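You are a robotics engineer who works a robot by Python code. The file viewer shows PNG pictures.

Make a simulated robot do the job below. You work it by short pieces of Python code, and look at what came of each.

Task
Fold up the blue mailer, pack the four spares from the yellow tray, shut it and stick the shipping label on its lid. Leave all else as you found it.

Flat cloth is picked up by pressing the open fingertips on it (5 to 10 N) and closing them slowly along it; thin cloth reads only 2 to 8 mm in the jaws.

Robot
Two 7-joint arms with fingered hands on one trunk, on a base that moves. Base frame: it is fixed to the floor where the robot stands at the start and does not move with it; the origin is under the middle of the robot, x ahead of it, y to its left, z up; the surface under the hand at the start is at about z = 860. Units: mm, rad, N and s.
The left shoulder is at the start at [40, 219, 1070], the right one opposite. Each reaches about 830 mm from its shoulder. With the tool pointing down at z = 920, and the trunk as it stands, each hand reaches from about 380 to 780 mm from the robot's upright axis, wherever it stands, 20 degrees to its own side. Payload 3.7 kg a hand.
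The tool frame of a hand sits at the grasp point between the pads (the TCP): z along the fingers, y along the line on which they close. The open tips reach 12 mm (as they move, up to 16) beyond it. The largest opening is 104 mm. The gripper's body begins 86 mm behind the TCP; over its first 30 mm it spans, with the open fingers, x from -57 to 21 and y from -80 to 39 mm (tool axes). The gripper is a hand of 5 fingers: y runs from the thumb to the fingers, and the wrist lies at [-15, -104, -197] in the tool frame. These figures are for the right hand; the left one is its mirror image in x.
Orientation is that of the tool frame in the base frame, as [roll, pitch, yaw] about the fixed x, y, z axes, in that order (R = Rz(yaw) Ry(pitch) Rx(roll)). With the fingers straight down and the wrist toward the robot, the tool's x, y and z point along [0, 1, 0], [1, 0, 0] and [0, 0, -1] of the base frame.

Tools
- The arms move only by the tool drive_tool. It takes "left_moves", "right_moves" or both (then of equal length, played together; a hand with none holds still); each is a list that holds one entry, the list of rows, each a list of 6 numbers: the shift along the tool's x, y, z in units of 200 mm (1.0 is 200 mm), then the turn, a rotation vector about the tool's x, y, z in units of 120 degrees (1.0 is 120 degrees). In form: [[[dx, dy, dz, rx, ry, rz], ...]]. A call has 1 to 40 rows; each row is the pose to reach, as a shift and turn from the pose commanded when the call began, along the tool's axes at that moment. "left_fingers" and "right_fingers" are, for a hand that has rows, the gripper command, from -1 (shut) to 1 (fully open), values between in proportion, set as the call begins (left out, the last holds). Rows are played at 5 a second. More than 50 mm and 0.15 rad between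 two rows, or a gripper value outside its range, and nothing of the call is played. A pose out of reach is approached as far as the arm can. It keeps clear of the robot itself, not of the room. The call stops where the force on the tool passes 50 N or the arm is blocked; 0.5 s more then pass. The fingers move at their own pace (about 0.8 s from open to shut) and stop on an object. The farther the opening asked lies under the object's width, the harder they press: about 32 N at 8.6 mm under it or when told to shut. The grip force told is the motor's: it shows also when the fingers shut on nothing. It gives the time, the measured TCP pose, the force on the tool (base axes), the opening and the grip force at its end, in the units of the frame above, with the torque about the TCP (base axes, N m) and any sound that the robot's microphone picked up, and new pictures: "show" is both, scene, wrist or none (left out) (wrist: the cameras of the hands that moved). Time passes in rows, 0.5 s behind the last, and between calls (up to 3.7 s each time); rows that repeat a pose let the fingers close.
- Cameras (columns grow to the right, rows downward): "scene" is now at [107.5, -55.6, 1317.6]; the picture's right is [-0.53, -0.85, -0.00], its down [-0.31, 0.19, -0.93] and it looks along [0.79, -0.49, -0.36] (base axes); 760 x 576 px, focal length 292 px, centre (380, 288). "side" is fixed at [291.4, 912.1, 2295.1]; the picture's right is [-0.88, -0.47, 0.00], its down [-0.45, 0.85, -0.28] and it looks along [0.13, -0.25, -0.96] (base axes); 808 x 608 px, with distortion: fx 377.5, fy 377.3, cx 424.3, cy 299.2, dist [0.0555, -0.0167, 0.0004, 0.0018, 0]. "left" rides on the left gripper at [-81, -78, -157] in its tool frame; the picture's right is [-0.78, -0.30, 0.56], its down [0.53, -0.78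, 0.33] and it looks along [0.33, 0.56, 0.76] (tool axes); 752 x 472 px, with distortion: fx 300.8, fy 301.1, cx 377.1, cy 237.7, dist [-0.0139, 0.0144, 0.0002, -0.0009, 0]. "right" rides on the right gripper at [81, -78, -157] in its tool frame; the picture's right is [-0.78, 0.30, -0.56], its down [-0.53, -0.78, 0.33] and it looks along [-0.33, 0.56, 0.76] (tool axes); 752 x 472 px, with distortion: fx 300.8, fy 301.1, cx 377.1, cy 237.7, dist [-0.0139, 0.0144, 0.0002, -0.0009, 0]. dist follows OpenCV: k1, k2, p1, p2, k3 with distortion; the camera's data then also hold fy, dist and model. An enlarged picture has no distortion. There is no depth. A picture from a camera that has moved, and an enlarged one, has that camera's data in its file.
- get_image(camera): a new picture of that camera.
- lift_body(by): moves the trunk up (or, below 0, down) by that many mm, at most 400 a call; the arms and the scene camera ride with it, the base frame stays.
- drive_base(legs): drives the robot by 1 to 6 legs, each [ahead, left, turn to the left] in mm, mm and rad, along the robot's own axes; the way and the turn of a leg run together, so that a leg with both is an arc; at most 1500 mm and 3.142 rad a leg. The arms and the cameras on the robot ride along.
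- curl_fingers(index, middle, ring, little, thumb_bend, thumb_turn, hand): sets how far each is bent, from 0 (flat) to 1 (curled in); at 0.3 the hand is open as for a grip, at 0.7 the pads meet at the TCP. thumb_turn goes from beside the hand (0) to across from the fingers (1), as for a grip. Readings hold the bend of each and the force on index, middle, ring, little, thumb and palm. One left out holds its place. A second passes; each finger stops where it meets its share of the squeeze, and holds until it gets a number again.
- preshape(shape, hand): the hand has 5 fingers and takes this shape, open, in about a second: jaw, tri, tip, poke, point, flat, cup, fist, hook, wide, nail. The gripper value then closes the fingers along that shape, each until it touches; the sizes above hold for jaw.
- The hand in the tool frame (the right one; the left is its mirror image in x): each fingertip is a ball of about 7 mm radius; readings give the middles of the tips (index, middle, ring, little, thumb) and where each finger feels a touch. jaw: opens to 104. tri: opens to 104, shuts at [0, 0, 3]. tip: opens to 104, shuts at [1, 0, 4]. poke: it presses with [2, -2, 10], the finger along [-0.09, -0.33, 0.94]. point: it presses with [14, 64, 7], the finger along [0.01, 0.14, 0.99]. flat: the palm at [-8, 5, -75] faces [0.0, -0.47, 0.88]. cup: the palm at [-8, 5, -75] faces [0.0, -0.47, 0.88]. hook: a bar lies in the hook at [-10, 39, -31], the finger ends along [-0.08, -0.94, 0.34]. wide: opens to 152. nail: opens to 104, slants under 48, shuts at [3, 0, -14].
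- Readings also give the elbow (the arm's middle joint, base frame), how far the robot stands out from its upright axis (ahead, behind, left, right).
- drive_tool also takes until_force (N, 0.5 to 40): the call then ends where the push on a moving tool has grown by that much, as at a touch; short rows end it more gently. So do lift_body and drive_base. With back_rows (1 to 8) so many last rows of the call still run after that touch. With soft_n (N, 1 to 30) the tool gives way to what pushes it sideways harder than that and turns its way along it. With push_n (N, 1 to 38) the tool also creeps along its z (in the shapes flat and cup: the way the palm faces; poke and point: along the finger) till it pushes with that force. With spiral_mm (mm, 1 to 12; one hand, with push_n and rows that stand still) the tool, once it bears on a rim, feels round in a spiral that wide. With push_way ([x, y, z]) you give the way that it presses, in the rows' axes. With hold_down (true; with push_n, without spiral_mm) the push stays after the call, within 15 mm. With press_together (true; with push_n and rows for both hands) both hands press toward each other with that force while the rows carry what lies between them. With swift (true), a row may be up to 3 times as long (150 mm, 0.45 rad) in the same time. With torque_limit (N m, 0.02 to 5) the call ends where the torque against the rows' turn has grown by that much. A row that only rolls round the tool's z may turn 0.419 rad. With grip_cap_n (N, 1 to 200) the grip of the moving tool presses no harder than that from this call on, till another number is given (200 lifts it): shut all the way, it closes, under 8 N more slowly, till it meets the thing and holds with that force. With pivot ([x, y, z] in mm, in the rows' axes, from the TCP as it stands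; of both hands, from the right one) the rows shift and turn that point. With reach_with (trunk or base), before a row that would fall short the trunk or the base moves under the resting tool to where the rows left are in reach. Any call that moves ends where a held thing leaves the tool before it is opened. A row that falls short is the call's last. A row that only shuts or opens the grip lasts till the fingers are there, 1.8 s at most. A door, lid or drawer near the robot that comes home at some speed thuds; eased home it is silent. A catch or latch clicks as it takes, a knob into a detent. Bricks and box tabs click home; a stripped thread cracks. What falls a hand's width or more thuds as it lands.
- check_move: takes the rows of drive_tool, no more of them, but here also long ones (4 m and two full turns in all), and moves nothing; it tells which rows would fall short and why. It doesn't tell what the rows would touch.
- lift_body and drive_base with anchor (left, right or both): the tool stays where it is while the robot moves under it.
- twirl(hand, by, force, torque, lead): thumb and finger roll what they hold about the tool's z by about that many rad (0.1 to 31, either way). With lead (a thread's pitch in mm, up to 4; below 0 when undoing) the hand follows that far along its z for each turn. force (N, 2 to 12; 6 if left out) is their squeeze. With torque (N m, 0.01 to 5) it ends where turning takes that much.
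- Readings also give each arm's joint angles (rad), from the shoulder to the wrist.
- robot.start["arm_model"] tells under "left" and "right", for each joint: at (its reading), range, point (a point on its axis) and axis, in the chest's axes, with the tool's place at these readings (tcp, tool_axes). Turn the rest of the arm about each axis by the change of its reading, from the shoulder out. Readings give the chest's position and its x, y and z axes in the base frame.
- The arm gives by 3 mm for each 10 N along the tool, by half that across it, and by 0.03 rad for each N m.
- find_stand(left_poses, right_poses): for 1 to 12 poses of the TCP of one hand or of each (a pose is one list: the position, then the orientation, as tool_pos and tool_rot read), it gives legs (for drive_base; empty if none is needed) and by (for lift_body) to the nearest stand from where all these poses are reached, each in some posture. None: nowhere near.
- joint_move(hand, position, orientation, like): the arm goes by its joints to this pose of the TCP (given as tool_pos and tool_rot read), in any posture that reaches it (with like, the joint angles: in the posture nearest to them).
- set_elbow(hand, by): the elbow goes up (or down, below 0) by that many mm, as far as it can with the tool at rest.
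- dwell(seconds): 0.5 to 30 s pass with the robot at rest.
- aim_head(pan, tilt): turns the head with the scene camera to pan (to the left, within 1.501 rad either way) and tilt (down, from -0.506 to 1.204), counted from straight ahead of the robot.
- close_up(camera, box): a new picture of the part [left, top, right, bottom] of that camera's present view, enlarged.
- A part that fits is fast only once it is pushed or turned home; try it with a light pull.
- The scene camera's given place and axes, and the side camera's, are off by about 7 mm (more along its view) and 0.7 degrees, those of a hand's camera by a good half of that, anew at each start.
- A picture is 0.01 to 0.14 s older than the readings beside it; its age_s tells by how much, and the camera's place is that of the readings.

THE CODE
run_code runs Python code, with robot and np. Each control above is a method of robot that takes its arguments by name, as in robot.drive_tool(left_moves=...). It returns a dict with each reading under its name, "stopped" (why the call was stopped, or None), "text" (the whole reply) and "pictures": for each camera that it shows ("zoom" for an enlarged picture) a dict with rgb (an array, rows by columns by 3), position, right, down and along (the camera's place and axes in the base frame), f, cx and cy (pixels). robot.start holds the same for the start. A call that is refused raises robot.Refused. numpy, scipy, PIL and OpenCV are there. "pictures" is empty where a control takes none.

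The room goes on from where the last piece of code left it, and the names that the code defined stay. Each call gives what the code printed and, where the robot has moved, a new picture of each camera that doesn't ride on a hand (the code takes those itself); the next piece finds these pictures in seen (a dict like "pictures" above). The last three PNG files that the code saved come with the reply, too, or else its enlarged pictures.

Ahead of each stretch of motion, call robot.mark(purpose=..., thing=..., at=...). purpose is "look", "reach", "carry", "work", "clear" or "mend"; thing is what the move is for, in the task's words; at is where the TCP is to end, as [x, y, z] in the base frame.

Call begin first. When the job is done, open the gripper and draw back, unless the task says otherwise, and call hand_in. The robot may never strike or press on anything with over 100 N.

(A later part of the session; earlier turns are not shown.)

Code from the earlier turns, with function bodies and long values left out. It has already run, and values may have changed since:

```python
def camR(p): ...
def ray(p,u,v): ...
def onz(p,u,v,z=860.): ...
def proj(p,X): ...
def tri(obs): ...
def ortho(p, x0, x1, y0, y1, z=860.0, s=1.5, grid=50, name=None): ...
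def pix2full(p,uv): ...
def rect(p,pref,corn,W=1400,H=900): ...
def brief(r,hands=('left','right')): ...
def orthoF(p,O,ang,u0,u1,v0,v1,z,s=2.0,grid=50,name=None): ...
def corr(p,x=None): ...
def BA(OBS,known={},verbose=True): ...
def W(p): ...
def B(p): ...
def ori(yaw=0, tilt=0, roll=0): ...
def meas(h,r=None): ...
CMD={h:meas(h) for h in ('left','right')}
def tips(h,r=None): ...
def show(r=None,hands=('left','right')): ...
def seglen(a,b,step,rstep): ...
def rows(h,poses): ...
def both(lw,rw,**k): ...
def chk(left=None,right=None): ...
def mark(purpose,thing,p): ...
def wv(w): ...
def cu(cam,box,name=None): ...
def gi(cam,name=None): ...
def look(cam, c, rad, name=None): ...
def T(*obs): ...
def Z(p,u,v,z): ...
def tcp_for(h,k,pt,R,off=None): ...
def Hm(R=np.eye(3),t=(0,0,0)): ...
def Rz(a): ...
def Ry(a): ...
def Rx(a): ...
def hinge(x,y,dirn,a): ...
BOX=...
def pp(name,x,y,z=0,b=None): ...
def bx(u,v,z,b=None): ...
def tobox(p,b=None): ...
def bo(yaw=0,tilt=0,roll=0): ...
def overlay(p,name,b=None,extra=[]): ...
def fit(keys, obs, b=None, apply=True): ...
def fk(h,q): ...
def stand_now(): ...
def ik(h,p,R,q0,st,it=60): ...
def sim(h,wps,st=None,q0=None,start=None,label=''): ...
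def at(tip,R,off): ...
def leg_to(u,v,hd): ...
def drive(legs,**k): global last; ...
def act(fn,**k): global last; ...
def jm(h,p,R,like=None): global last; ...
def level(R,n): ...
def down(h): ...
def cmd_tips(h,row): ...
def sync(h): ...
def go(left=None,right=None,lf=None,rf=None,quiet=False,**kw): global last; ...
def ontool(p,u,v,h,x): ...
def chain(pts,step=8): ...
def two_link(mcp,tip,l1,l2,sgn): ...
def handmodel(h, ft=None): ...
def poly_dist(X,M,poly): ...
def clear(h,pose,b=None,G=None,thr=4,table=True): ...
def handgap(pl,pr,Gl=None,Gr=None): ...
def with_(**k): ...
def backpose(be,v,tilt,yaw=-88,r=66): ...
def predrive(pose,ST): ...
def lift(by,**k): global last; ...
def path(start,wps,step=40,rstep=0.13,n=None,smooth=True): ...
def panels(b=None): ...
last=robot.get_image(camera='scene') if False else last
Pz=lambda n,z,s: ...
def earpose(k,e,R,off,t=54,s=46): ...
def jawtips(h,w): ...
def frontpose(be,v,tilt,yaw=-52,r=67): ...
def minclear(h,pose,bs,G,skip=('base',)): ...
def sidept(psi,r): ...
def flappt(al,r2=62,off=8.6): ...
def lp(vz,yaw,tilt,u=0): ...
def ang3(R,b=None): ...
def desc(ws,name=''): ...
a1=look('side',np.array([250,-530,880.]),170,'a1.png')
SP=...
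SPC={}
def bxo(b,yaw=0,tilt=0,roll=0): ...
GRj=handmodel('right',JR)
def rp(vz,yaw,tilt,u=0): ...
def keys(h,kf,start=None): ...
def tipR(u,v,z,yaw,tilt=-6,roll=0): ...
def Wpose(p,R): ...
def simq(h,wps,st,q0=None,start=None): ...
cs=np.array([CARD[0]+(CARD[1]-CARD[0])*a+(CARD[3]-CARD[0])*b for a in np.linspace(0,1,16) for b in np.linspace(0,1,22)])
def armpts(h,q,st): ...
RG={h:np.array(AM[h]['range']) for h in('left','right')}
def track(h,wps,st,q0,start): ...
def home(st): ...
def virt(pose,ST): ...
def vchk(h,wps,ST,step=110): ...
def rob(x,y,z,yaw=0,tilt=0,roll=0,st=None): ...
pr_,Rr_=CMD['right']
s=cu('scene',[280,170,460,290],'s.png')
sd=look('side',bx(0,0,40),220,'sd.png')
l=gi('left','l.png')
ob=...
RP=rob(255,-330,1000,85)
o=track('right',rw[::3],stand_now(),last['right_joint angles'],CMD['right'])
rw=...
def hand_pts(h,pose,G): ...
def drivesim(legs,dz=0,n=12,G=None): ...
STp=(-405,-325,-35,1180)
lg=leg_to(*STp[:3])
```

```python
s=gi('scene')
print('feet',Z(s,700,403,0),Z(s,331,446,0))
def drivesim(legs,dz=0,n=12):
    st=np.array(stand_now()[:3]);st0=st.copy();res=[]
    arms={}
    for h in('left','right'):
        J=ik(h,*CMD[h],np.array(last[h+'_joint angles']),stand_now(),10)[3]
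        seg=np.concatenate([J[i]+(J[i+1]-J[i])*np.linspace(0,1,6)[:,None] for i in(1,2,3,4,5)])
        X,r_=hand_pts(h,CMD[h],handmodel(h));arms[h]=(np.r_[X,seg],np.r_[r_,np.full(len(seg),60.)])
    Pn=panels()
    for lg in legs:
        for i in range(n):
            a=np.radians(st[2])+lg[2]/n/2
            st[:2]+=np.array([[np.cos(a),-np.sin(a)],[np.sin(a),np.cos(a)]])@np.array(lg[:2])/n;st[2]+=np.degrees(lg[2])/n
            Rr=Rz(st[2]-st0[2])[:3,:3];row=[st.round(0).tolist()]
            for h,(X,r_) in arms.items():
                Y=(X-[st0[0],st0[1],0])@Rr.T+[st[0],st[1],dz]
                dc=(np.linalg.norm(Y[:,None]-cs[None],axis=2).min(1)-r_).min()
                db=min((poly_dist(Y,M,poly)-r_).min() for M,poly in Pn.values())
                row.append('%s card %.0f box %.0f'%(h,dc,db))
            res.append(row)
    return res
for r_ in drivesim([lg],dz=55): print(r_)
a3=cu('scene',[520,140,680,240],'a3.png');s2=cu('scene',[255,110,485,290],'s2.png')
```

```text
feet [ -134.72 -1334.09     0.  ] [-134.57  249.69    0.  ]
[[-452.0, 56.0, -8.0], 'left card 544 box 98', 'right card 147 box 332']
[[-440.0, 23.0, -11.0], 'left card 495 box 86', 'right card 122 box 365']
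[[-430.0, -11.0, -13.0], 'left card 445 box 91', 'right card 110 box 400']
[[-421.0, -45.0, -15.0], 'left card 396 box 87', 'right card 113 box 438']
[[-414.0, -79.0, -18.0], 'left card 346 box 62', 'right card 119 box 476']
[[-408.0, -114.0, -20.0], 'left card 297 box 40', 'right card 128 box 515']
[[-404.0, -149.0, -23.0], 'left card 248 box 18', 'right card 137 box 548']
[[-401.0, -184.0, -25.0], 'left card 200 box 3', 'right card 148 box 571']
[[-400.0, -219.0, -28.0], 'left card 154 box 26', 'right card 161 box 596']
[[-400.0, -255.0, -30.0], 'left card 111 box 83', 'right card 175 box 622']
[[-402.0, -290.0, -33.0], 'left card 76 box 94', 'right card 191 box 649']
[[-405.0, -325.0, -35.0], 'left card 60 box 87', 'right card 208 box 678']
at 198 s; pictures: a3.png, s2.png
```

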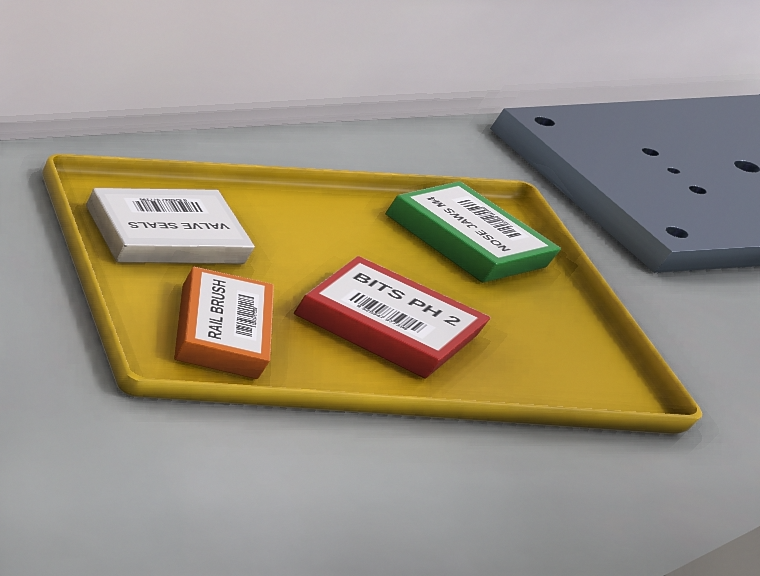

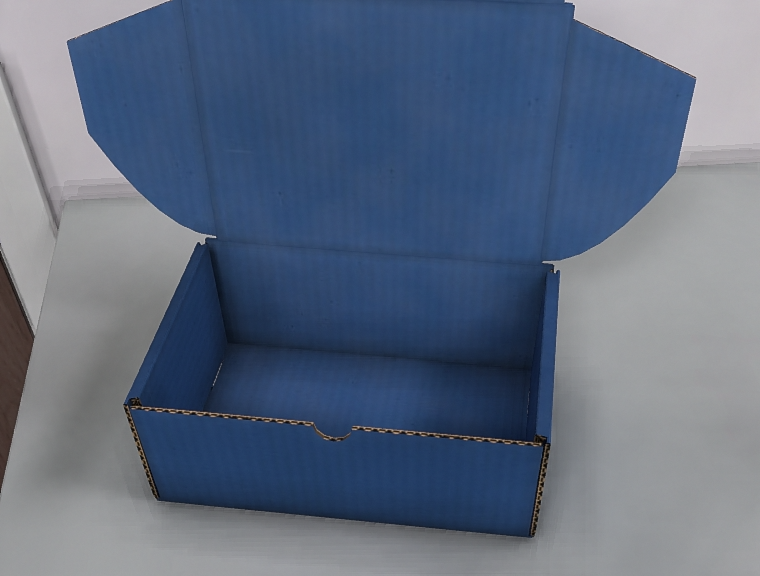

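```python
def leg_between(a,b):
    d=Rz(a[2])[:3,:3].T@np.array([b[0]-a[0],b[1]-a[1],0]);t=np.radians(b[2]-a[2])
    if abs(t)<1e-3: return [float(d[0]),float(d[1]),float(t)]
    c=t/2/np.tan(t/2)
    return [float(c*d[0]+t/2*d[1]),float(-t/2*d[0]+c*d[1]),float(t)]
print(leg_between(stand_now(),STp),lg)
M1=(-470,-235,-26)
legs=[leg_between(stand_now(),M1),leg_between(M1,STp)]
for r_ in drivesim(legs,dz=55,n=8): print(r_)
```

```text
[202.32373582207418, -371.48546098637263, -0.5112345071379625] [202.32373582207418, -371.48546098637263, -0.5112345071379625]
[[-459.0, 49.0, -8.0], 'left card 537 box 95', 'right card 146 box 342']
[[-455.0, 8.0, -11.0], 'left card 480 box 86', 'right card 127 box 386']
[[-453.0, -32.0, -13.0], 'left card 424 box 90', 'right card 129 box 432']
[[-453.0, -73.0, -16.0], 'left card 367 box 93', 'right card 142 box 479']
[[-455.0, -114.0, -18.0], 'left card 311 box 89', 'right card 156 box 528']
[[-458.0, -154.0, -21.0], 'left card 257 box 76', 'right card 173 box 576']
[[-463.0, -195.0, -23.0], 'left card 204 box 64', 'right card 191 box 619']
[[-470.0, -235.0, -26.0], 'left card 155 box 75', 'right card 212 box 653']
[[-461.0, -246.0, -27.0], 'left card 138 box 78', 'right card 210 box 655']
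[[-452.0, -257.0, -28.0], 'left card 121 box 87', 'right card 209 box 657']
[[-444.0, -268.0, -29.0], 'left card 105 box 100', 'right card 209 box 659']
[[-436.0, -279.0, -30.0], 'left card 91 box 117', 'right card 208 box 662']
[[-428.0, -290.0, -32.0], 'left card 78 box 123', 'right card 208 box 666']
[[-420.0, -302.0, -33.0], 'left card 68 box 111', 'right card 208 box 669']
[[-412.0, -313.0, -34.0], 'left card 62 box 99', 'right card 208 box 673']
[[-405.0, -325.0, -35.0], 'left card 60 box 87', 'right card 208 box 678']
at 198 s; pictures: none, as the robot has not moved
```

```python
mark('reach','the four spares in the yellow tray',np.array([85,-357,1040.]))
lift(55)
legs=[leg_between(stand_now(),M1),leg_between(M1,STp)]
drive(legs)
l=gi('left','l.png')
```

```text
stand [-464.8   89.1   -5.7 1180.7]
stand [-402.7 -332.2  -34.9 1181.7]
t 203.1 stopped: None chest z 1181.7 []
  left p [  92.95 -364.16 1040.6 ] err [-0.01 -0.5  -1.  ] 0.2 F [ 0.04 -0.31 -0.8 ] w 57.9 elbow [  30.9  -19.7 1151. ] ff [0.0, 0.1, 0.1, 0.0, 0.1, 0.0]
     q [1.265, 1.173, -0.99, 2.307, 1.086, -1.602, 1.105]
  right p [-380.3  -750.07 1055.  ] err [-0.78 -2.88  0.21] 0.2 F [ 0.03  0.61 -0.4 ] w 52.0 elbow [-718.51 -751.62 1228.2 ] ff [0.0, 0.1, 0.0, 0.1, 0.0, 0.0]
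     q [1.049, 1.861, -0.885, 2.194, 2.377, -1.34, -1.145]
at 203 s; pictures: scene, side, l.png
```

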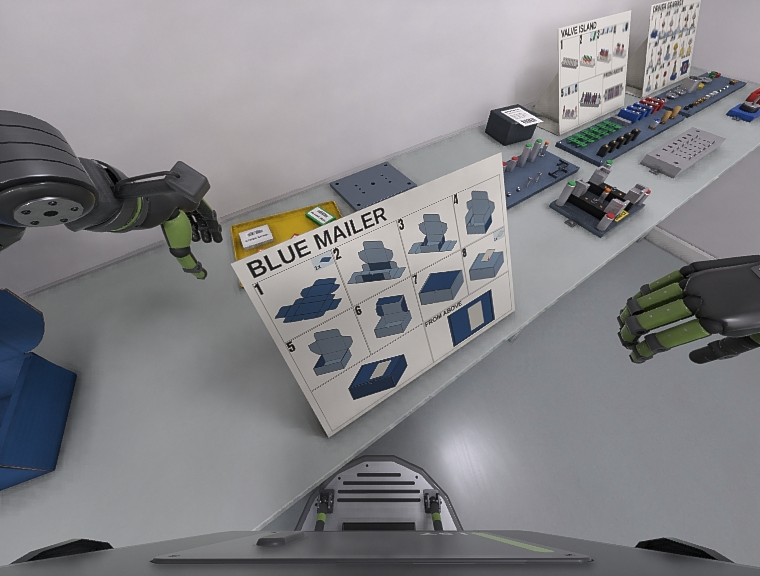

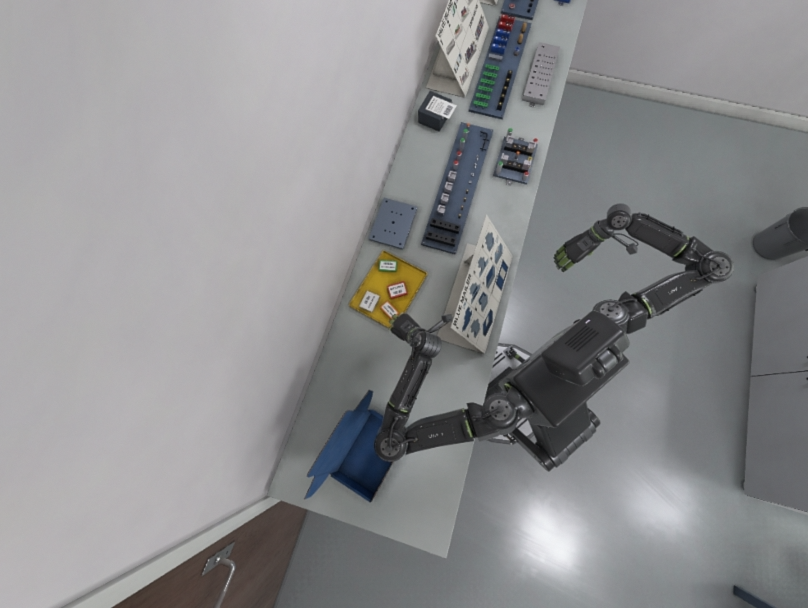

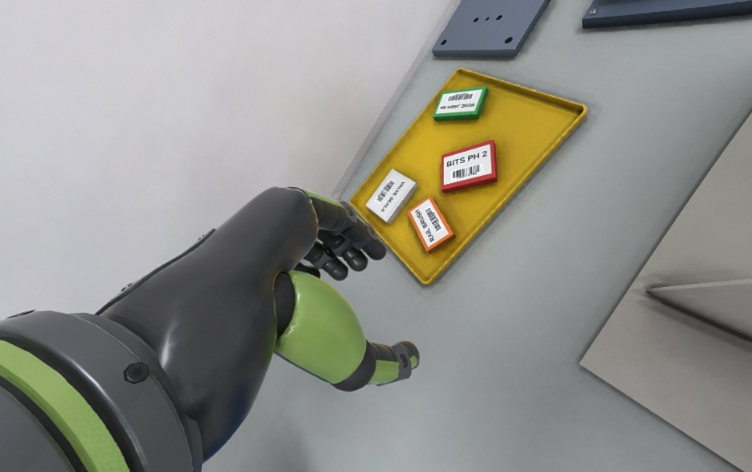

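```python
a4=cu('left',[355,75,515,260],'a4.png')
a5=cu('scene',[440,170,540,300],'a5.png');a6=cu('scene',[470,90,560,158],'a6.png')
```

```text
at 203 s; pictures: a4.png, a5.png, a6.png
```

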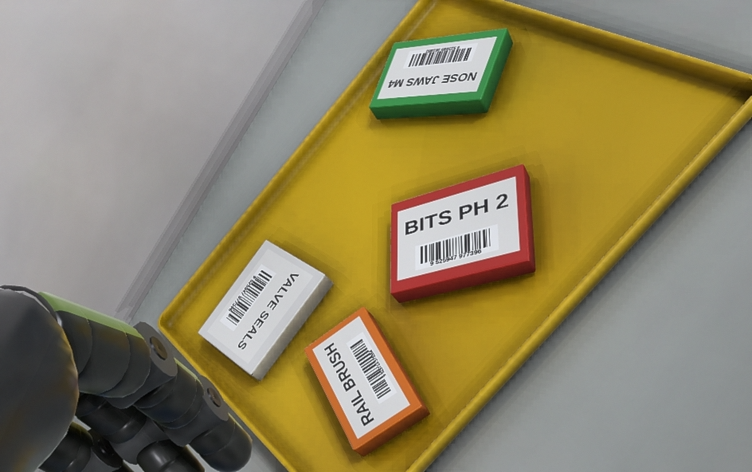

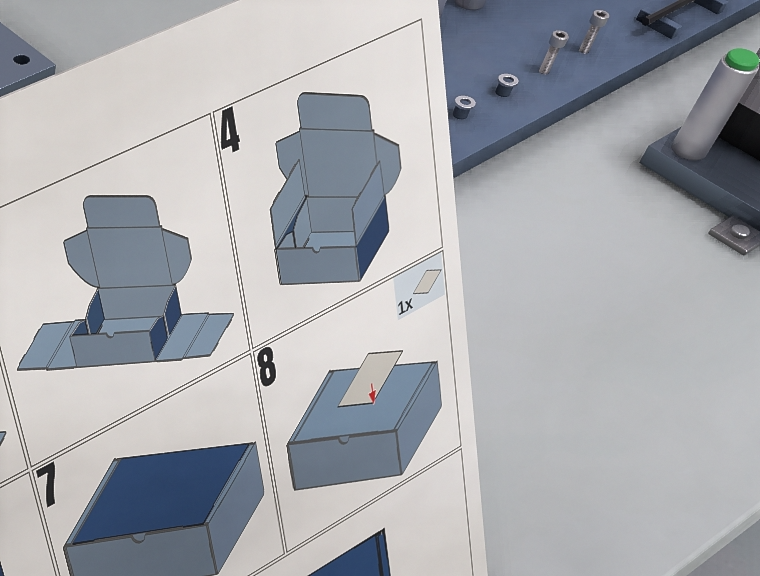

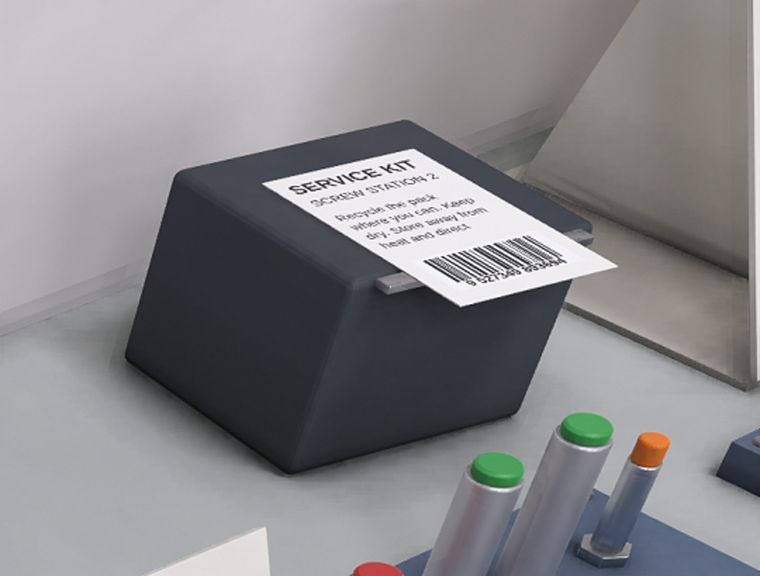

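```python
C4={'white':[(198,332),(267,240),(328,276),(253,374)],'orange':[(307,348),(363,307),(423,405),(359,442)],'red':[(391,204),(524,165),(531,262),(390,289)],'green':[(370,107),(394,43),(507,28),(482,99)]}
C3={'white':[(94,188),(216,190),(254,247),(125,246)],'orange':[(194,267),(272,284),(271,363),(188,341)],'red':[(359,257),(490,317),(441,361),(306,294)],'green':[(399,193),(459,182),(562,249),(497,266)]}
def rectinfo(P):
    e1_=(P[1]-P[0]+P[2]-P[3])/2;e2_=(P[3]-P[0]+P[2]-P[1])/2
    return '%s  %.1f @%.1f  %.1f @%.1f'%(P.mean(0).round(1),np.linalg.norm(e1_[:2]),np.degrees(np.arctan2(e1_[1],e1_[0])),np.linalg.norm(e2_[:2]),np.degrees(np.arctan2(e2_[1],e2_[0])))
for k in C4:
    C1=[c[0] for c in SP[k]]
    for nm,f_ in [('left+side',lambda i:T((a4,*C4[k][i]),(a1,*C1[i]))),('left+scene',lambda i:T((a4,*C4[k][i]),(a3,*C3[k][i]))),('side+scene',lambda i:T((a1,*C1[i]),(a3,*C3[k][i])))]:
        o=[f_(i) for i in range(4)];print(k,nm,rectinfo(np.array([x[0] for x in o])),np.round(np.mean([x[1] for x in o]),1))
    for z_ in (875,880): print('    left at z',z_,rectinfo(np.array([Z(a4,*c,z_) for c in C4[k]])))
# heights: top and bottom of one corner
for nm,pic,t_,b_ in [('white',a3,(125,246),(118,262)),('orange',a3,(188,341),(174,358)),('red',a3,(441,361),(425,377)),('green',a3,(497,266),(484,282))]:
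    Pt=Z(pic,*t_,875)
    zs=np.arange(845,872,.5);d=[np.linalg.norm(Z(pic,*b_,z_)[:2]-Pt[:2]) for z_ in zs];print(nm,'height',875-zs[np.argmin(d)],round(min(d),1))
```

```text
white left+side [ 294.5 -458.1  875.1]  68.2 @-96.5  54.7 @173.3 0.7
white left+scene [ 297.3 -458.5  871.3]  69.9 @-96.4  56.5 @172.8 0.6
white side+scene [ 296.  -458.8  871.2]  67.1 @-98.0  55.4 @173.0 0.7
    left at z 875 [ 294.5 -457.6  875. ]  69.4 @-98.2  56.9 @173.1
    left at z 880 [ 289.8 -456.6  880. ]  68.3 @-98.2  56.0 @173.1
orange left+side [ 206.9 -445.9  876.5]  37.2 @-120.0  69.0 @151.7 0.9
orange left+scene [ 210.  -447.6  871.8]  37.9 @-122.4  68.2 @151.8 0.4
orange side+scene [ 207.2 -445.6  873.5]  38.4 @-118.6  69.6 @151.4 0.3
    left at z 875 [ 208.2 -447.   875. ]  36.8 @-120.9  68.3 @151.9
    left at z 880 [ 204.8 -446.2  880. ]  36.2 @-120.9  67.2 @151.9
red left+side [ 204.3 -534.4  875.1]  68.8 @-145.7  51.9 @123.2 0.4
red left+scene [ 206.2 -535.5  871.9]  70.7 @-149.2  55.3 @123.4 0.6
red side+scene [ 205.  -535.4  872.1]  69.3 @-147.0  52.3 @123.3 0.3
    left at z 875 [ 204.7 -534.1  875. ]  70.6 @-148.9  54.6 @123.4
    left at z 880 [ 201.3 -532.   880. ]  69.6 @-148.9  53.8 @123.4
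green left+side [ 271.5 -620.2  876.6]  44.1 @-76.6  69.3 @-166.4 0.3
green left+scene [ 276.1 -624.6  870.6]  46.5 @-75.0  69.7 @-166.2 0.7
green side+scene [ 272.4 -621.5  872.4]  44.9 @-76.4  69.5 @-165.9 0.1
    left at z 875 [ 273.  -621.3  875. ]  44.5 @-76.2  69.8 @-167.3
    left at z 880 [ 268.5 -617.9  880. ]  43.8 @-76.2  68.7 @-167.3
white height 9.5 0.5
orange height 11.0 1.7
red height 10.5 1.4
green height 10.0 0.5
at 203 s; pictures: none, as the robot has not moved
```

```python
for pt in [((751,95),(697,212)),((160,327),(147,437))]:
    print('rim',T((a4,*pt[0]),(a1,*pt[1])))
print('rim',T((a3,52,156),(a1,147,437)),T((a3,528,183),(a1,391,52)),T((a3,701,415),(a1,697,212)))
SPARE={'white':dict(c=(295.3,-458.3),yaw=-7,w=55.3,x=7),'red':dict(c=(204.8,-535),yaw=-56.7,w=52.5,x=7),'orange':dict(c=(207.5,-446.2),yaw=-119.3,w=38,x=7),'green':dict(c=(272.4,-621.2),yaw=-76.4,w=44.5,x=-1)}
def grasp(k,z,tilt=0,roll=0):
    d=SPARE[k];R_=ori(d['yaw'],tilt,roll);return (np.array([*d['c'],z])-ori(d['yaw'])[:,0]*d['x'],R_)
def audit(h,ws,G,every=1,q=None,st=None,start=None,b=None):
    st=st or stand_now();q=np.array(last[h+'_joint angles']) if q is None else q
    Pn={k:v for k,v in panels(b).items() if k!='base'}
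    for i,w_ in enumerate(ws):
        q,e1_,e2_,J=ik(h,*w_,q,st,30)
        if i%every and i!=len(ws)-1: continue
        seg=np.concatenate([J[j]+(J[j+1]-J[j])*np.linspace(0,1,6)[:,None] for j in(1,2,3,4,5)])
        X,r_=hand_pts(h,w_,G)
        hb=min(((poly_dist(X,M,poly)-r_).min(),k) for k,(M,poly) in Pn.items())
        ab=min((poly_dist(seg,M,poly)-60).min() for k,(M,poly) in Pn.items())
        hc=(np.linalg.norm(X[:,None]-cs[None],axis=2).min(1)-r_).min();ac=np.linalg.norm(seg[:,None]-cs[None],axis=2).min()-60
        mg=np.minimum(q-RG[h][:,0],RG[h][:,1]-q)
        print('%2d'%(i+1),w_[0].round(0),'hand-box %.0f %s arm-box %.0f hand-card %.0f arm-card %.0f  m %.2f/%d e%.0f elbow'%(hb[0],hb[1],ab,hc,ac,mg.min(),mg.argmin()+1,e1_),J[3].round(0))
    return q
GL70=handmodel('left',jawtips('left',68))
gw=grasp('white',900)
lw=keys('left',[(4,(np.array([205,-420,985.]),ori(-17))),(7,(gw[0]+[-8,3,28],gw[1])),(9,gw)])
audit('left',lw,GL70);chk(lw)
```

```text
rim (array([ 113.54, -635.74,  865.09]), [2.5, 2.5])
rim (array([ 366.84, -419.46,  870.02]), [1.4, 1.4])
rim (array([ 367.53, -421.11,  868.79]), [0.0, 0.0]) (array([ 310.78, -679.65,  868.59]), [1.0, 1.0]) (array([ 111.4 , -635.89,  869.09]), [0.2, 0.2])
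 1 [ 121. -378. 1029.] hand-box 202 dR arm-box 77 hand-card 62 arm-card 74  m 0.33/4 e0 elbow [  39.  -37. 1141.]
 2 [ 149. -392. 1016.] hand-box 208 dR arm-box 70 hand-card 74 arm-card 82  m 0.44/6 e0 elbow [  46.  -54. 1133.]
 3 [ 177. -406. 1001.] hand-box 216 dR arm-box 58 hand-card 94 arm-card 90  m 0.46/6 e0 elbow [  52.  -73. 1126.]
 4 [ 205. -420.  985.] hand-box 224 dR arm-box 46 hand-card 112 arm-card 102  m 0.49/6 e0 elbow [  56.  -94. 1119.]
 5 [ 237. -437.  967.] hand-box 235 dR arm-box 39 hand-card 134 arm-card 117  m 0.53/6 e0 elbow [  61. -120. 1111.]
 6 [ 269. -453.  946.] hand-box 250 dR arm-box 40 hand-card 161 arm-card 131  m 0.58/6 e0 elbow [  63. -151. 1105.]
 7 [ 286. -462.  928.] hand-box 259 dR arm-box 45 hand-card 177 arm-card 136  m 0.63/6 e0 elbow [  62. -169. 1100.]
 8 [ 292. -464.  913.] hand-box 259 dR arm-box 45 hand-card 183 arm-card 138  m 0.67/6 e0 elbow [  61. -174. 1094.]
 9 [ 294. -465.  900.] hand-box 258 dR arm-box 46 hand-card 187 arm-card 140  m 0.70/6 e0 elbow [  59. -176. 1089.]
every row is in reach
left fingertips at the last pose, as now bent (base frame): [[722.0, 653.0, 896.0], [721.0, 670.0, 896.0], [719.0, 686.0, 900.0], [721.0, 702.0, 912.0], [649.0, 653.0, 897.0]]
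at 203 s; pictures: scene, side
```

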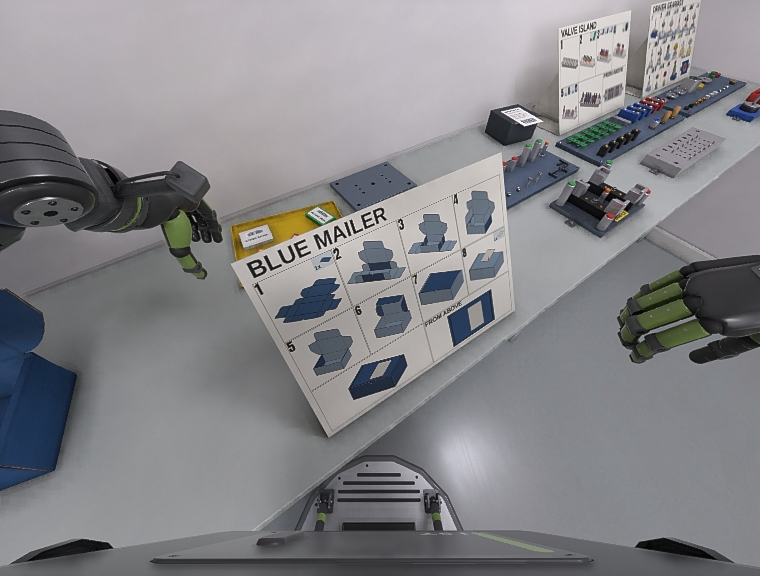

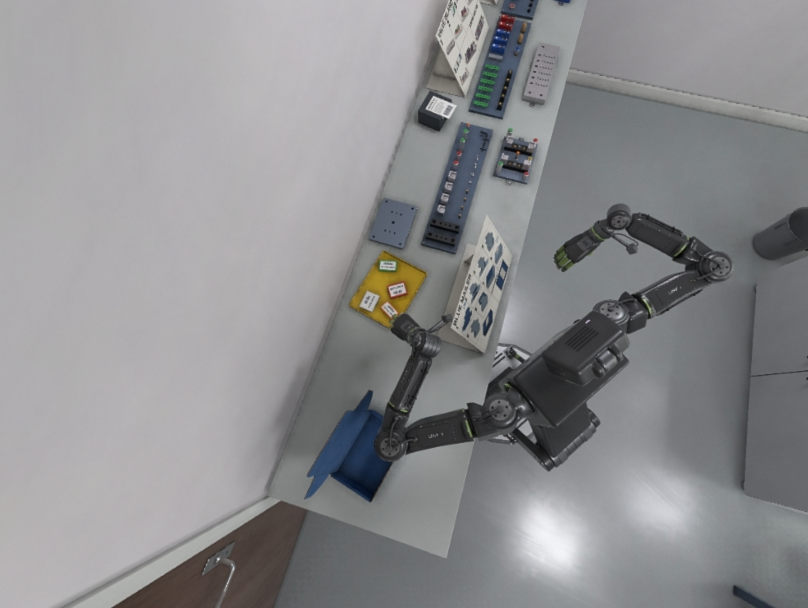

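```python
mark('reach','spare: VALVE SEALS',grasp('white',874)[0])
go(left=lw,lf=wv(69),grip_cap_n=15)
print(last['left_fingertips'])
l=cu('left',[300,170,540,420],'l.png')
```

```text
t 205.3 stopped: None chest z 1181.3 []
  left p [ 294.69 -465.3   901.2 ] err [0.01 0.12 1.17] 0.3 F [-0.47  0.2  -0.1 ] w 68.7 elbow [  62.   -174.47 1089.7 ] ff [0.1, 0.1, 0.0, 0.0, 0.0, 0.0]
     q [1.175, 0.641, -1.157, 1.281, 0.651, -1.325, 1.103]
  TEXT: left joints allow a turn about the tool's z of: [1.571, -1.047]
[[-6.2, 41.2, 4.6], [11.2, 41.2, 3.6], [26.9, 42.5, -0.5], [42.8, 43.8, -12.2], [0.0, -43.0, 2.7]]
at 205 s; pictures: scene, side, l.png
```

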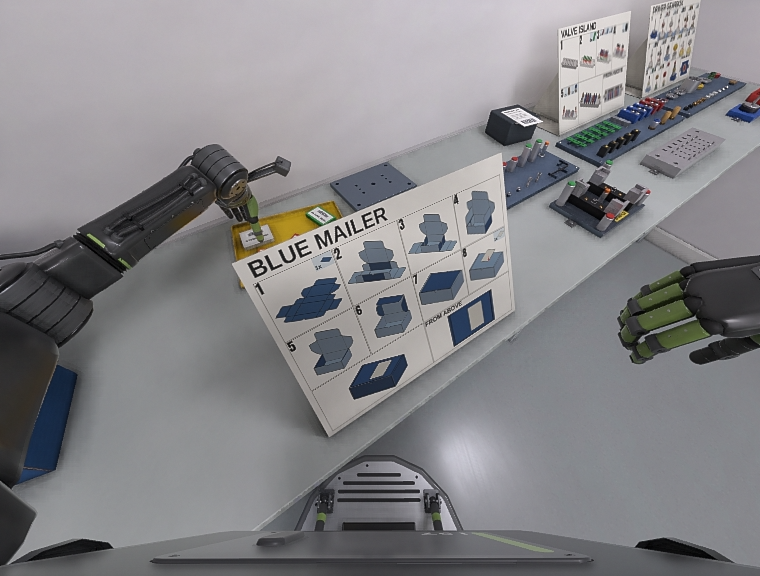

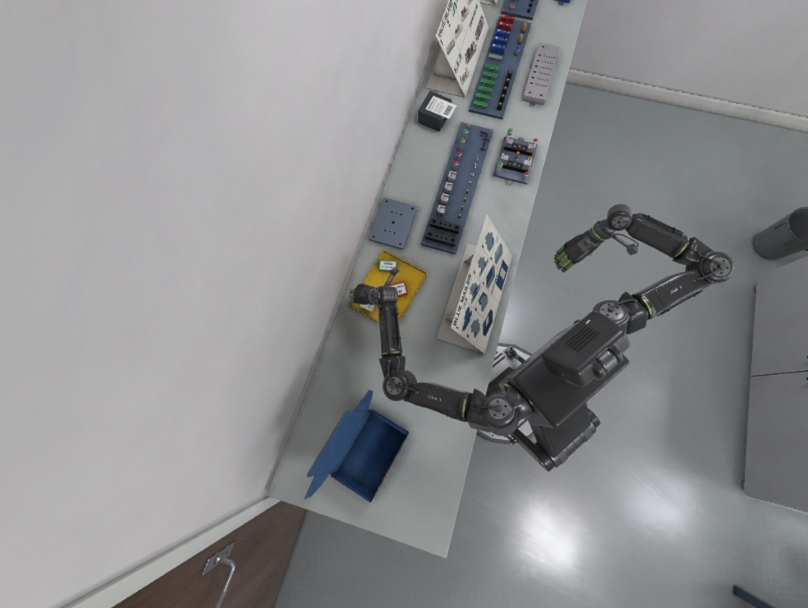

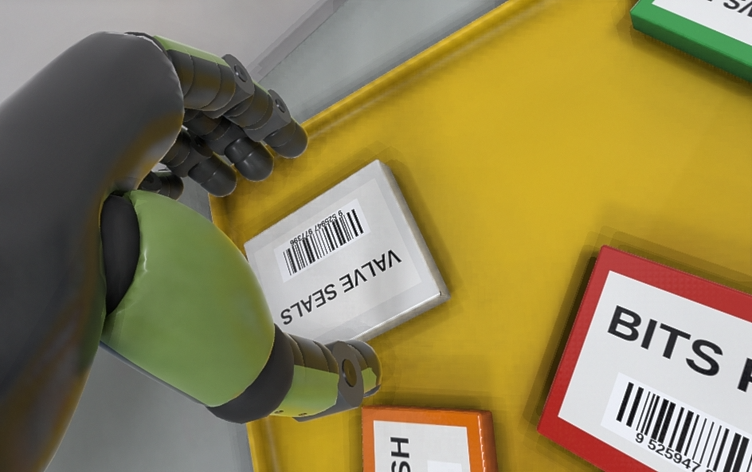

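```python
for nm,a_,b_ in [('bl',(244,245),C4['white'][0]),('br',(378,159),C4['white'][1]),('fr',(441,292),C4['white'][2]),('red0',(603,245),C4['red'][0]),('or0',(362,407),C4['orange'][0]),('or1',(478,412),C4['orange'][1])]:
    print(nm,T((l,*a_),(a4,*b_)),Z(l,*a_,874))
print(SPC['white'],SPC['orange'])
print(tips('left'))
```

```text
bl (array([ 326.25, -426.53,  875.78]), [0.5, 0.5]) [ 326.87 -425.84  874.  ]
br (array([ 317.88, -495.73,  874.67]), [0.2, 0.2]) [ 318.06 -495.72  874.  ]
fr (array([ 263.63, -488.76,  872.61]), [0.3, 0.3]) [ 263.4  -488.95  874.  ]
red0 (array([ 247.45, -537.55,  877.18]), [0.5, 0.5]) [ 247.85 -537.91  874.  ]
or0 (array([ 246.55, -446.24,  876.61]), [0.5, 0.5]) [ 247.47 -444.55  874.  ]
or1 (array([ 228.52, -479.35,  875.73]), [0.3, 0.3]) [ 228.55 -479.    874.  ]
[[ 328.12 -428.88  871.32]
 [ 318.31 -495.69  871.99]
 [ 263.8  -488.73  871.61]
 [ 272.88 -421.89  871.3 ]] [[ 246.9  -445.34  873.3 ]
 [ 228.54 -479.58  872.87]
 [ 167.36 -445.37  873.39]
 [ 186.52 -411.88  872.74]]
[[ 334.82 -476.46  896.5 ]
 [ 336.94 -459.19  897.6 ]
 [ 340.15 -443.79  901.79]
 [ 343.4  -428.24  913.59]
 [ 252.01 -460.03  898.57]]
at 205 s; pictures: none, as the robot has not moved
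```

```python
ws=[grasp('white',z_) for z_ in (895,890,885,881,878,876,874,872,870)]+[grasp('white',872)]
go(left=ws,until_force=2.5,back_rows=1)
print([l_ for l_ in last['text'].split('\n') if 'touch' in l_ or 'stopped' in l_],tips('left')[:,2],CMD['left'][0])
```

```text
t 208.0 stopped: None chest z 1179.1 []
  left p [ 293.77 -464.29  877.5 ] err [-0.71  1.15  0.28] 0.3 F [-0.43 -0.11  0.5 ] w 69.9 elbow [  61.   -175.39 1078.3 ] ff [0.1, 0.0, 0.0, 0.1, 0.0, 0.0]
     q [1.159, 0.639, -1.203, 1.262, 0.646, -1.274, 1.134]
  TEXT: left joints allow a turn about the tool's z of: [1.571, -1.047] | a touch in row 9; it went on from row 10
['a touch in row 9; it went on from row 10'] [872.84 873.04 878.14 889.93 874.83] [ 294.49 -465.44  877.22]
at 208 s; pictures: scene, side
```

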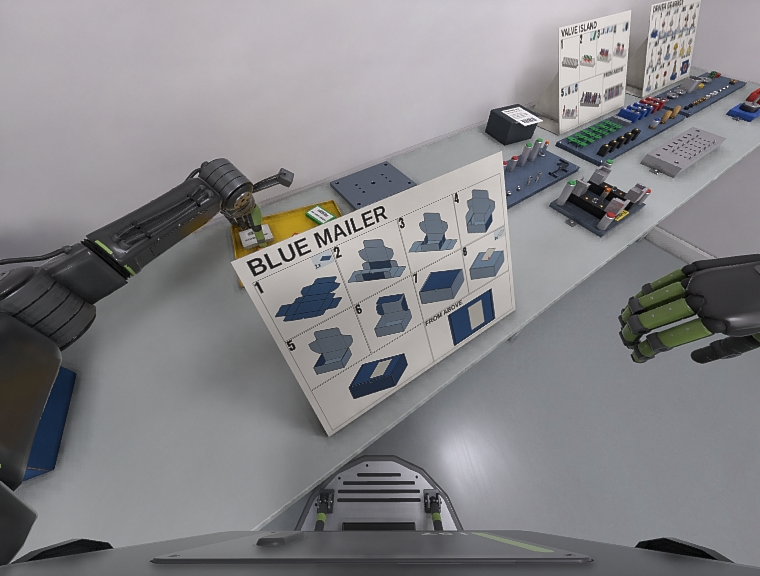

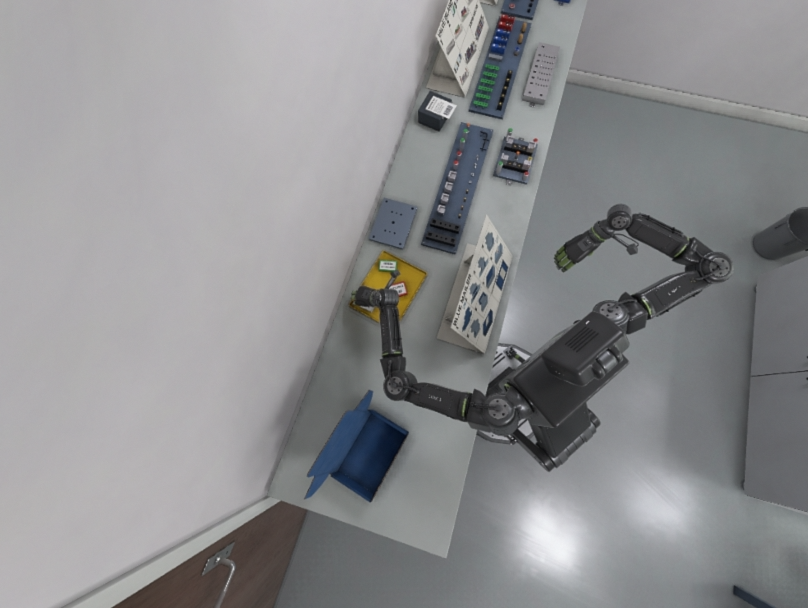

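```python
ZG=874.7
g=grasp('white',ZG,1.3)
go(left=[g],quiet=True);print(tips('left')[:,2],last['left_contact_force'])
go(left=[g]*3,lf=-1,grip_cap_n=15)
print(last['left_fingertips'],last['left_touch'],last['left_gripper_force'])
l=cu('left',[300,170,540,420],'l.png')
```

```text
[873.52 873.71 878.78 890.57 873.72] [0.8, -0.4, 0.5]
t 209.8 stopped: None chest z 1180.4 []
  left p [ 295.87 -465.04  875.6 ] err [0.86 0.32 1.5 ] 0.5 F [1.28 0.24 3.  ] w 50.8 elbow [  58.03 -173.44 1081.7 ] ff [0.5, 1.0, 0.8, 0.0, 5.3, 0.0]
     q [1.154, 0.641, -1.204, 1.269, 0.625, -1.265, 1.148]
  TEXT: left joints allow a turn about the tool's z of: [1.571, -1.047]
[[-6.4, 29.9, 4.0], [11.2, 28.8, 4.2], [27.2, 28.5, -0.2], [42.5, 28.8, -12.5], [-0.3, -39.0, 2.7]] [[-6.2, 24.9, 4.7], [11.4, 22.7, 4.3], [27.1, 23.5, 2.3], None, [-2.4, -37.9, 7.8]] 3.1
at 210 s; pictures: scene, side, l.png
```

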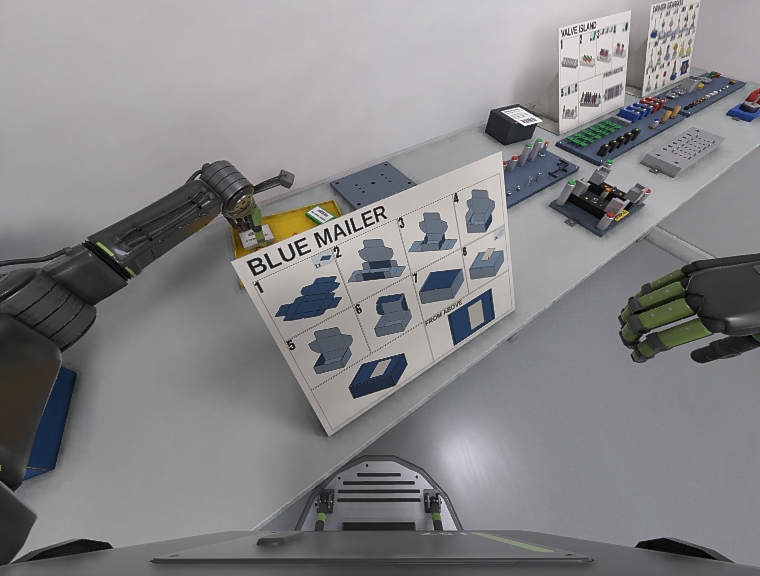

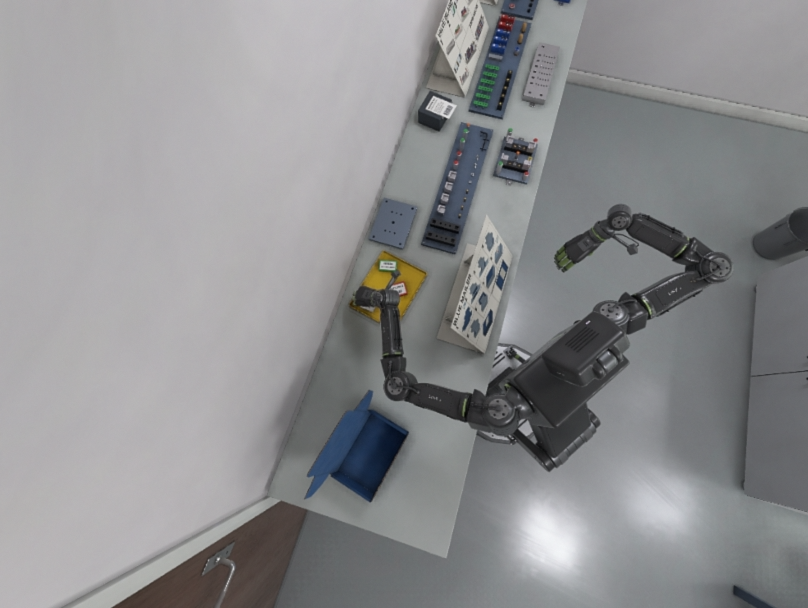

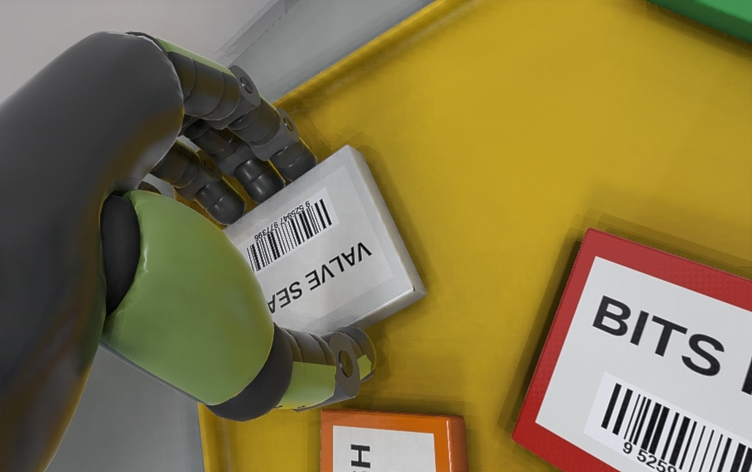

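```python
g=grasp('white',ZG+0.9,0.8)
go(left=[g]*3,lf=-1,grip_cap_n=15)
print(last['left_fingertips'],last['left_touch'],last['left_gripper_force'])
```

```text
t 210.7 stopped: None chest z 1180.3 []
  left p [ 295.09 -465.79  874.5 ] err [ 1.2  -0.32 -1.23] 0.2 F [-0.58  0.63  1.5 ] w 47.9 elbow [  57.92 -172.5  1079.2 ] ff [7.9, 4.8, 2.3, 0.0, 17.2, 0.0]
     q [1.152, 0.644, -1.199, 1.272, 0.634, -1.265, 1.148]
  TEXT: left joints allow a turn about the tool's z of: [1.571, -1.047]
[[-5.6, 29.3, 4.8], [11.2, 28.8, 4.2], [28.1, 29.3, -0.5], [42.8, 25.1, -11.9], [-0.5, -36.1, 3.2]] [[-6.3, 25.1, 4.0], [10.7, 23.8, 4.1], [28.2, 24.3, 1.0], None, [-1.0, -32.0, 4.1]] 14.8
at 211 s; pictures: scene, side
```

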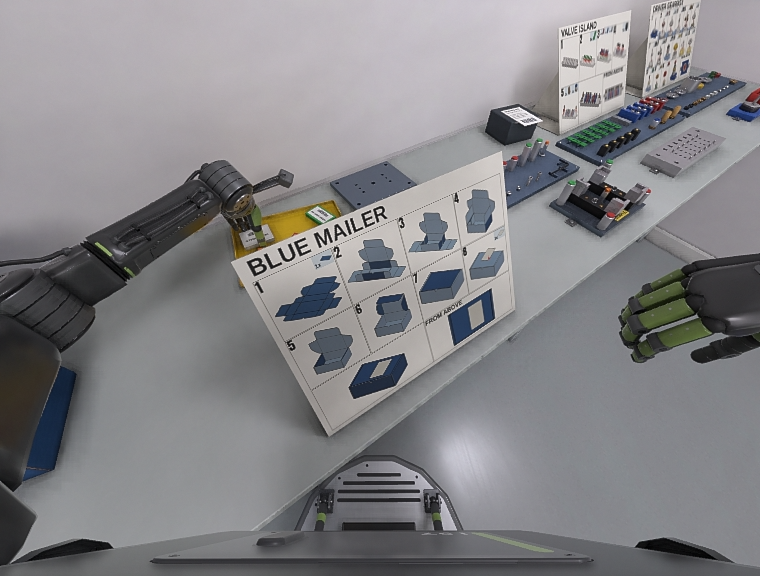

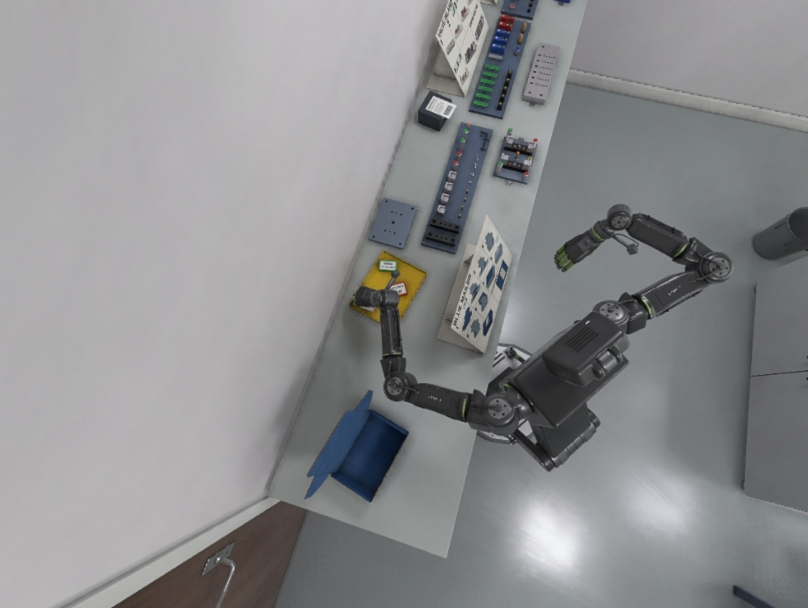

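```python
GL55=handmodel('left')
g=CMD['left']
def carry_keys(g,tgt,pre):
    return [(2,(g[0]+[0,0,28],g[1]))]+pre+[]
def boxdrop(v,z,yaw=2,u=5): return (bx(u,v,z),bo(yaw,1))
kf=[(2,(g[0]+[-3,3,28],g[1])),(5,(np.array([225,-400,955.]),ori(-9))),(9,(np.array([115,-275,990.]),ori(-8))),(13,(np.array([58,-120,992.]),ori(-8))),(16,(bx(-12,-35,122),bo(3))),(18,boxdrop(25,104)),(20,boxdrop(29,55)),(22,boxdrop(29,22))]
lw=keys('left',kf)
audit('left',lw,GL55);chk(lw)
```

```text
!! step too long left 55.7 0.018
 1 [ 293. -465.  889.] hand-box 255 dR arm-box 44 hand-card 184 arm-card 140  m 0.72/6 e0 elbow [  58. -174. 1084.]
 2 [ 291. -462.  904.] hand-box 255 dR arm-box 43 hand-card 180 arm-card 138  m 0.69/6 e0 elbow [  60. -170. 1090.]
 3 [ 278. -451.  921.] hand-box 244 dR arm-box 37 hand-card 167 arm-card 135  m 0.64/6 e0 elbow [  61. -152. 1096.]
 4 [ 252. -427.  940.] hand-box 223 dR arm-box 32 hand-card 142 arm-card 125  m 0.56/6 e0 elbow [  58. -120. 1102.]
 5 [ 225. -400.  955.] hand-box 204 dR arm-box 36 hand-card 120 arm-card 109  m 0.50/6 e0 elbow [  53.  -87. 1109.]
 6 [ 198. -373.  967.] hand-box 182 dR arm-box 47 hand-card 102 arm-card 92  m 0.45/6 e0 elbow [  44.  -57. 1116.]
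 7 [ 167. -342.  978.] hand-box 154 dR arm-box 67 hand-card 89 arm-card 83  m 0.42/6 e0 elbow [  31.  -25. 1126.]
 8 [ 138. -309.  986.] hand-box 121 dR arm-box 89 hand-card 64 arm-card 89  m 0.27/4 e0 elbow [  12.   10. 1140.]
 9 [ 115. -275.  990.] hand-box 88 dR arm-box 115 hand-card 57 arm-card 107  m 0.15/4 e0 elbow [ -15.   45. 1159.]
10 [  96. -240.  991.] hand-box 58 dR arm-box 112 hand-card 72 arm-card 131  m 0.05/4 e0 elbow [ -52.   80. 1184.]
11 [  77. -202.  991.] hand-box 36 dR arm-box 102 hand-card 100 arm-card 170  m 0.02/4 e17 elbow [-103.  109. 1217.]
12 [  63. -162.  992.] hand-box 29 dR arm-box 104 hand-card 137 arm-card 217  m 0.02/4 e33 elbow [-164.  126. 1250.]
13 [  58. -120.  992.] hand-box 37 dR arm-box 119 hand-card 179 arm-card 240  m 0.02/4 e24 elbow [-219.  130. 1273.]
14 [ 62. -69. 991.] hand-box 36 r1R arm-box 127 hand-card 229 arm-card 240  m 0.06/4 e0 elbow [-259.  125. 1291.]
15 [ 73. -15. 988.] hand-box 40 r1R arm-box 127 hand-card 285 arm-card 240  m 0.13/2 e0 elbow [-275.  117. 1308.]
16 [ 85.  30. 985.] hand-box 43 front arm-box 124 hand-card 331 arm-card 240  m 0.13/2 e0 elbow [-276.  118. 1305.]
17 [102.  65. 978.] hand-box 36 lid arm-box 116 hand-card 368 arm-card 240  m 0.17/2 e0 elbow [-270.  126. 1285.]
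18 [115.  85. 967.] hand-box 28 lid arm-box 108 hand-card 389 arm-card 240  m 0.22/2 e0 elbow [-262.  132. 1268.]
19 [115.  87. 944.] hand-box 26 lid arm-box 95 hand-card 392 arm-card 240  m 0.25/2 e0 elbow [-255.  134. 1261.]
20 [116.  88. 918.] hand-box 24 lid arm-box 68 hand-card 395 arm-card 240  m 0.29/2 e0 elbow [-245.  136. 1254.]
21 [116.  88. 899.] hand-box 20 front arm-box 50 hand-card 396 arm-card 240  m 0.31/2 e0 elbow [-237.  137. 1248.]
22 [116.  88. 885.] hand-box 20 front arm-box 36 hand-card 397 arm-card 240  m 0.34/2 e0 elbow [-231.  138. 1244.]
left hand would fall short: row 11, 12, 13, 14 (row 11: joint 4 at its end (1 is at the shoulder); short by 20.0 mm and 0.0 rad; another posture of the arm reaches the last pose; with reach_with the robot looks for a place from which the rows are in reach)
left fingertips at the last pose, as now bent (base frame): [[426.0, 1156.0, 881.0], [426.0, 1173.0, 881.0], [425.0, 1190.0, 885.0], [421.0, 1204.0, 897.0], [361.0, 1160.0, 881.0]]
at 211 s; pictures: scene, side
```

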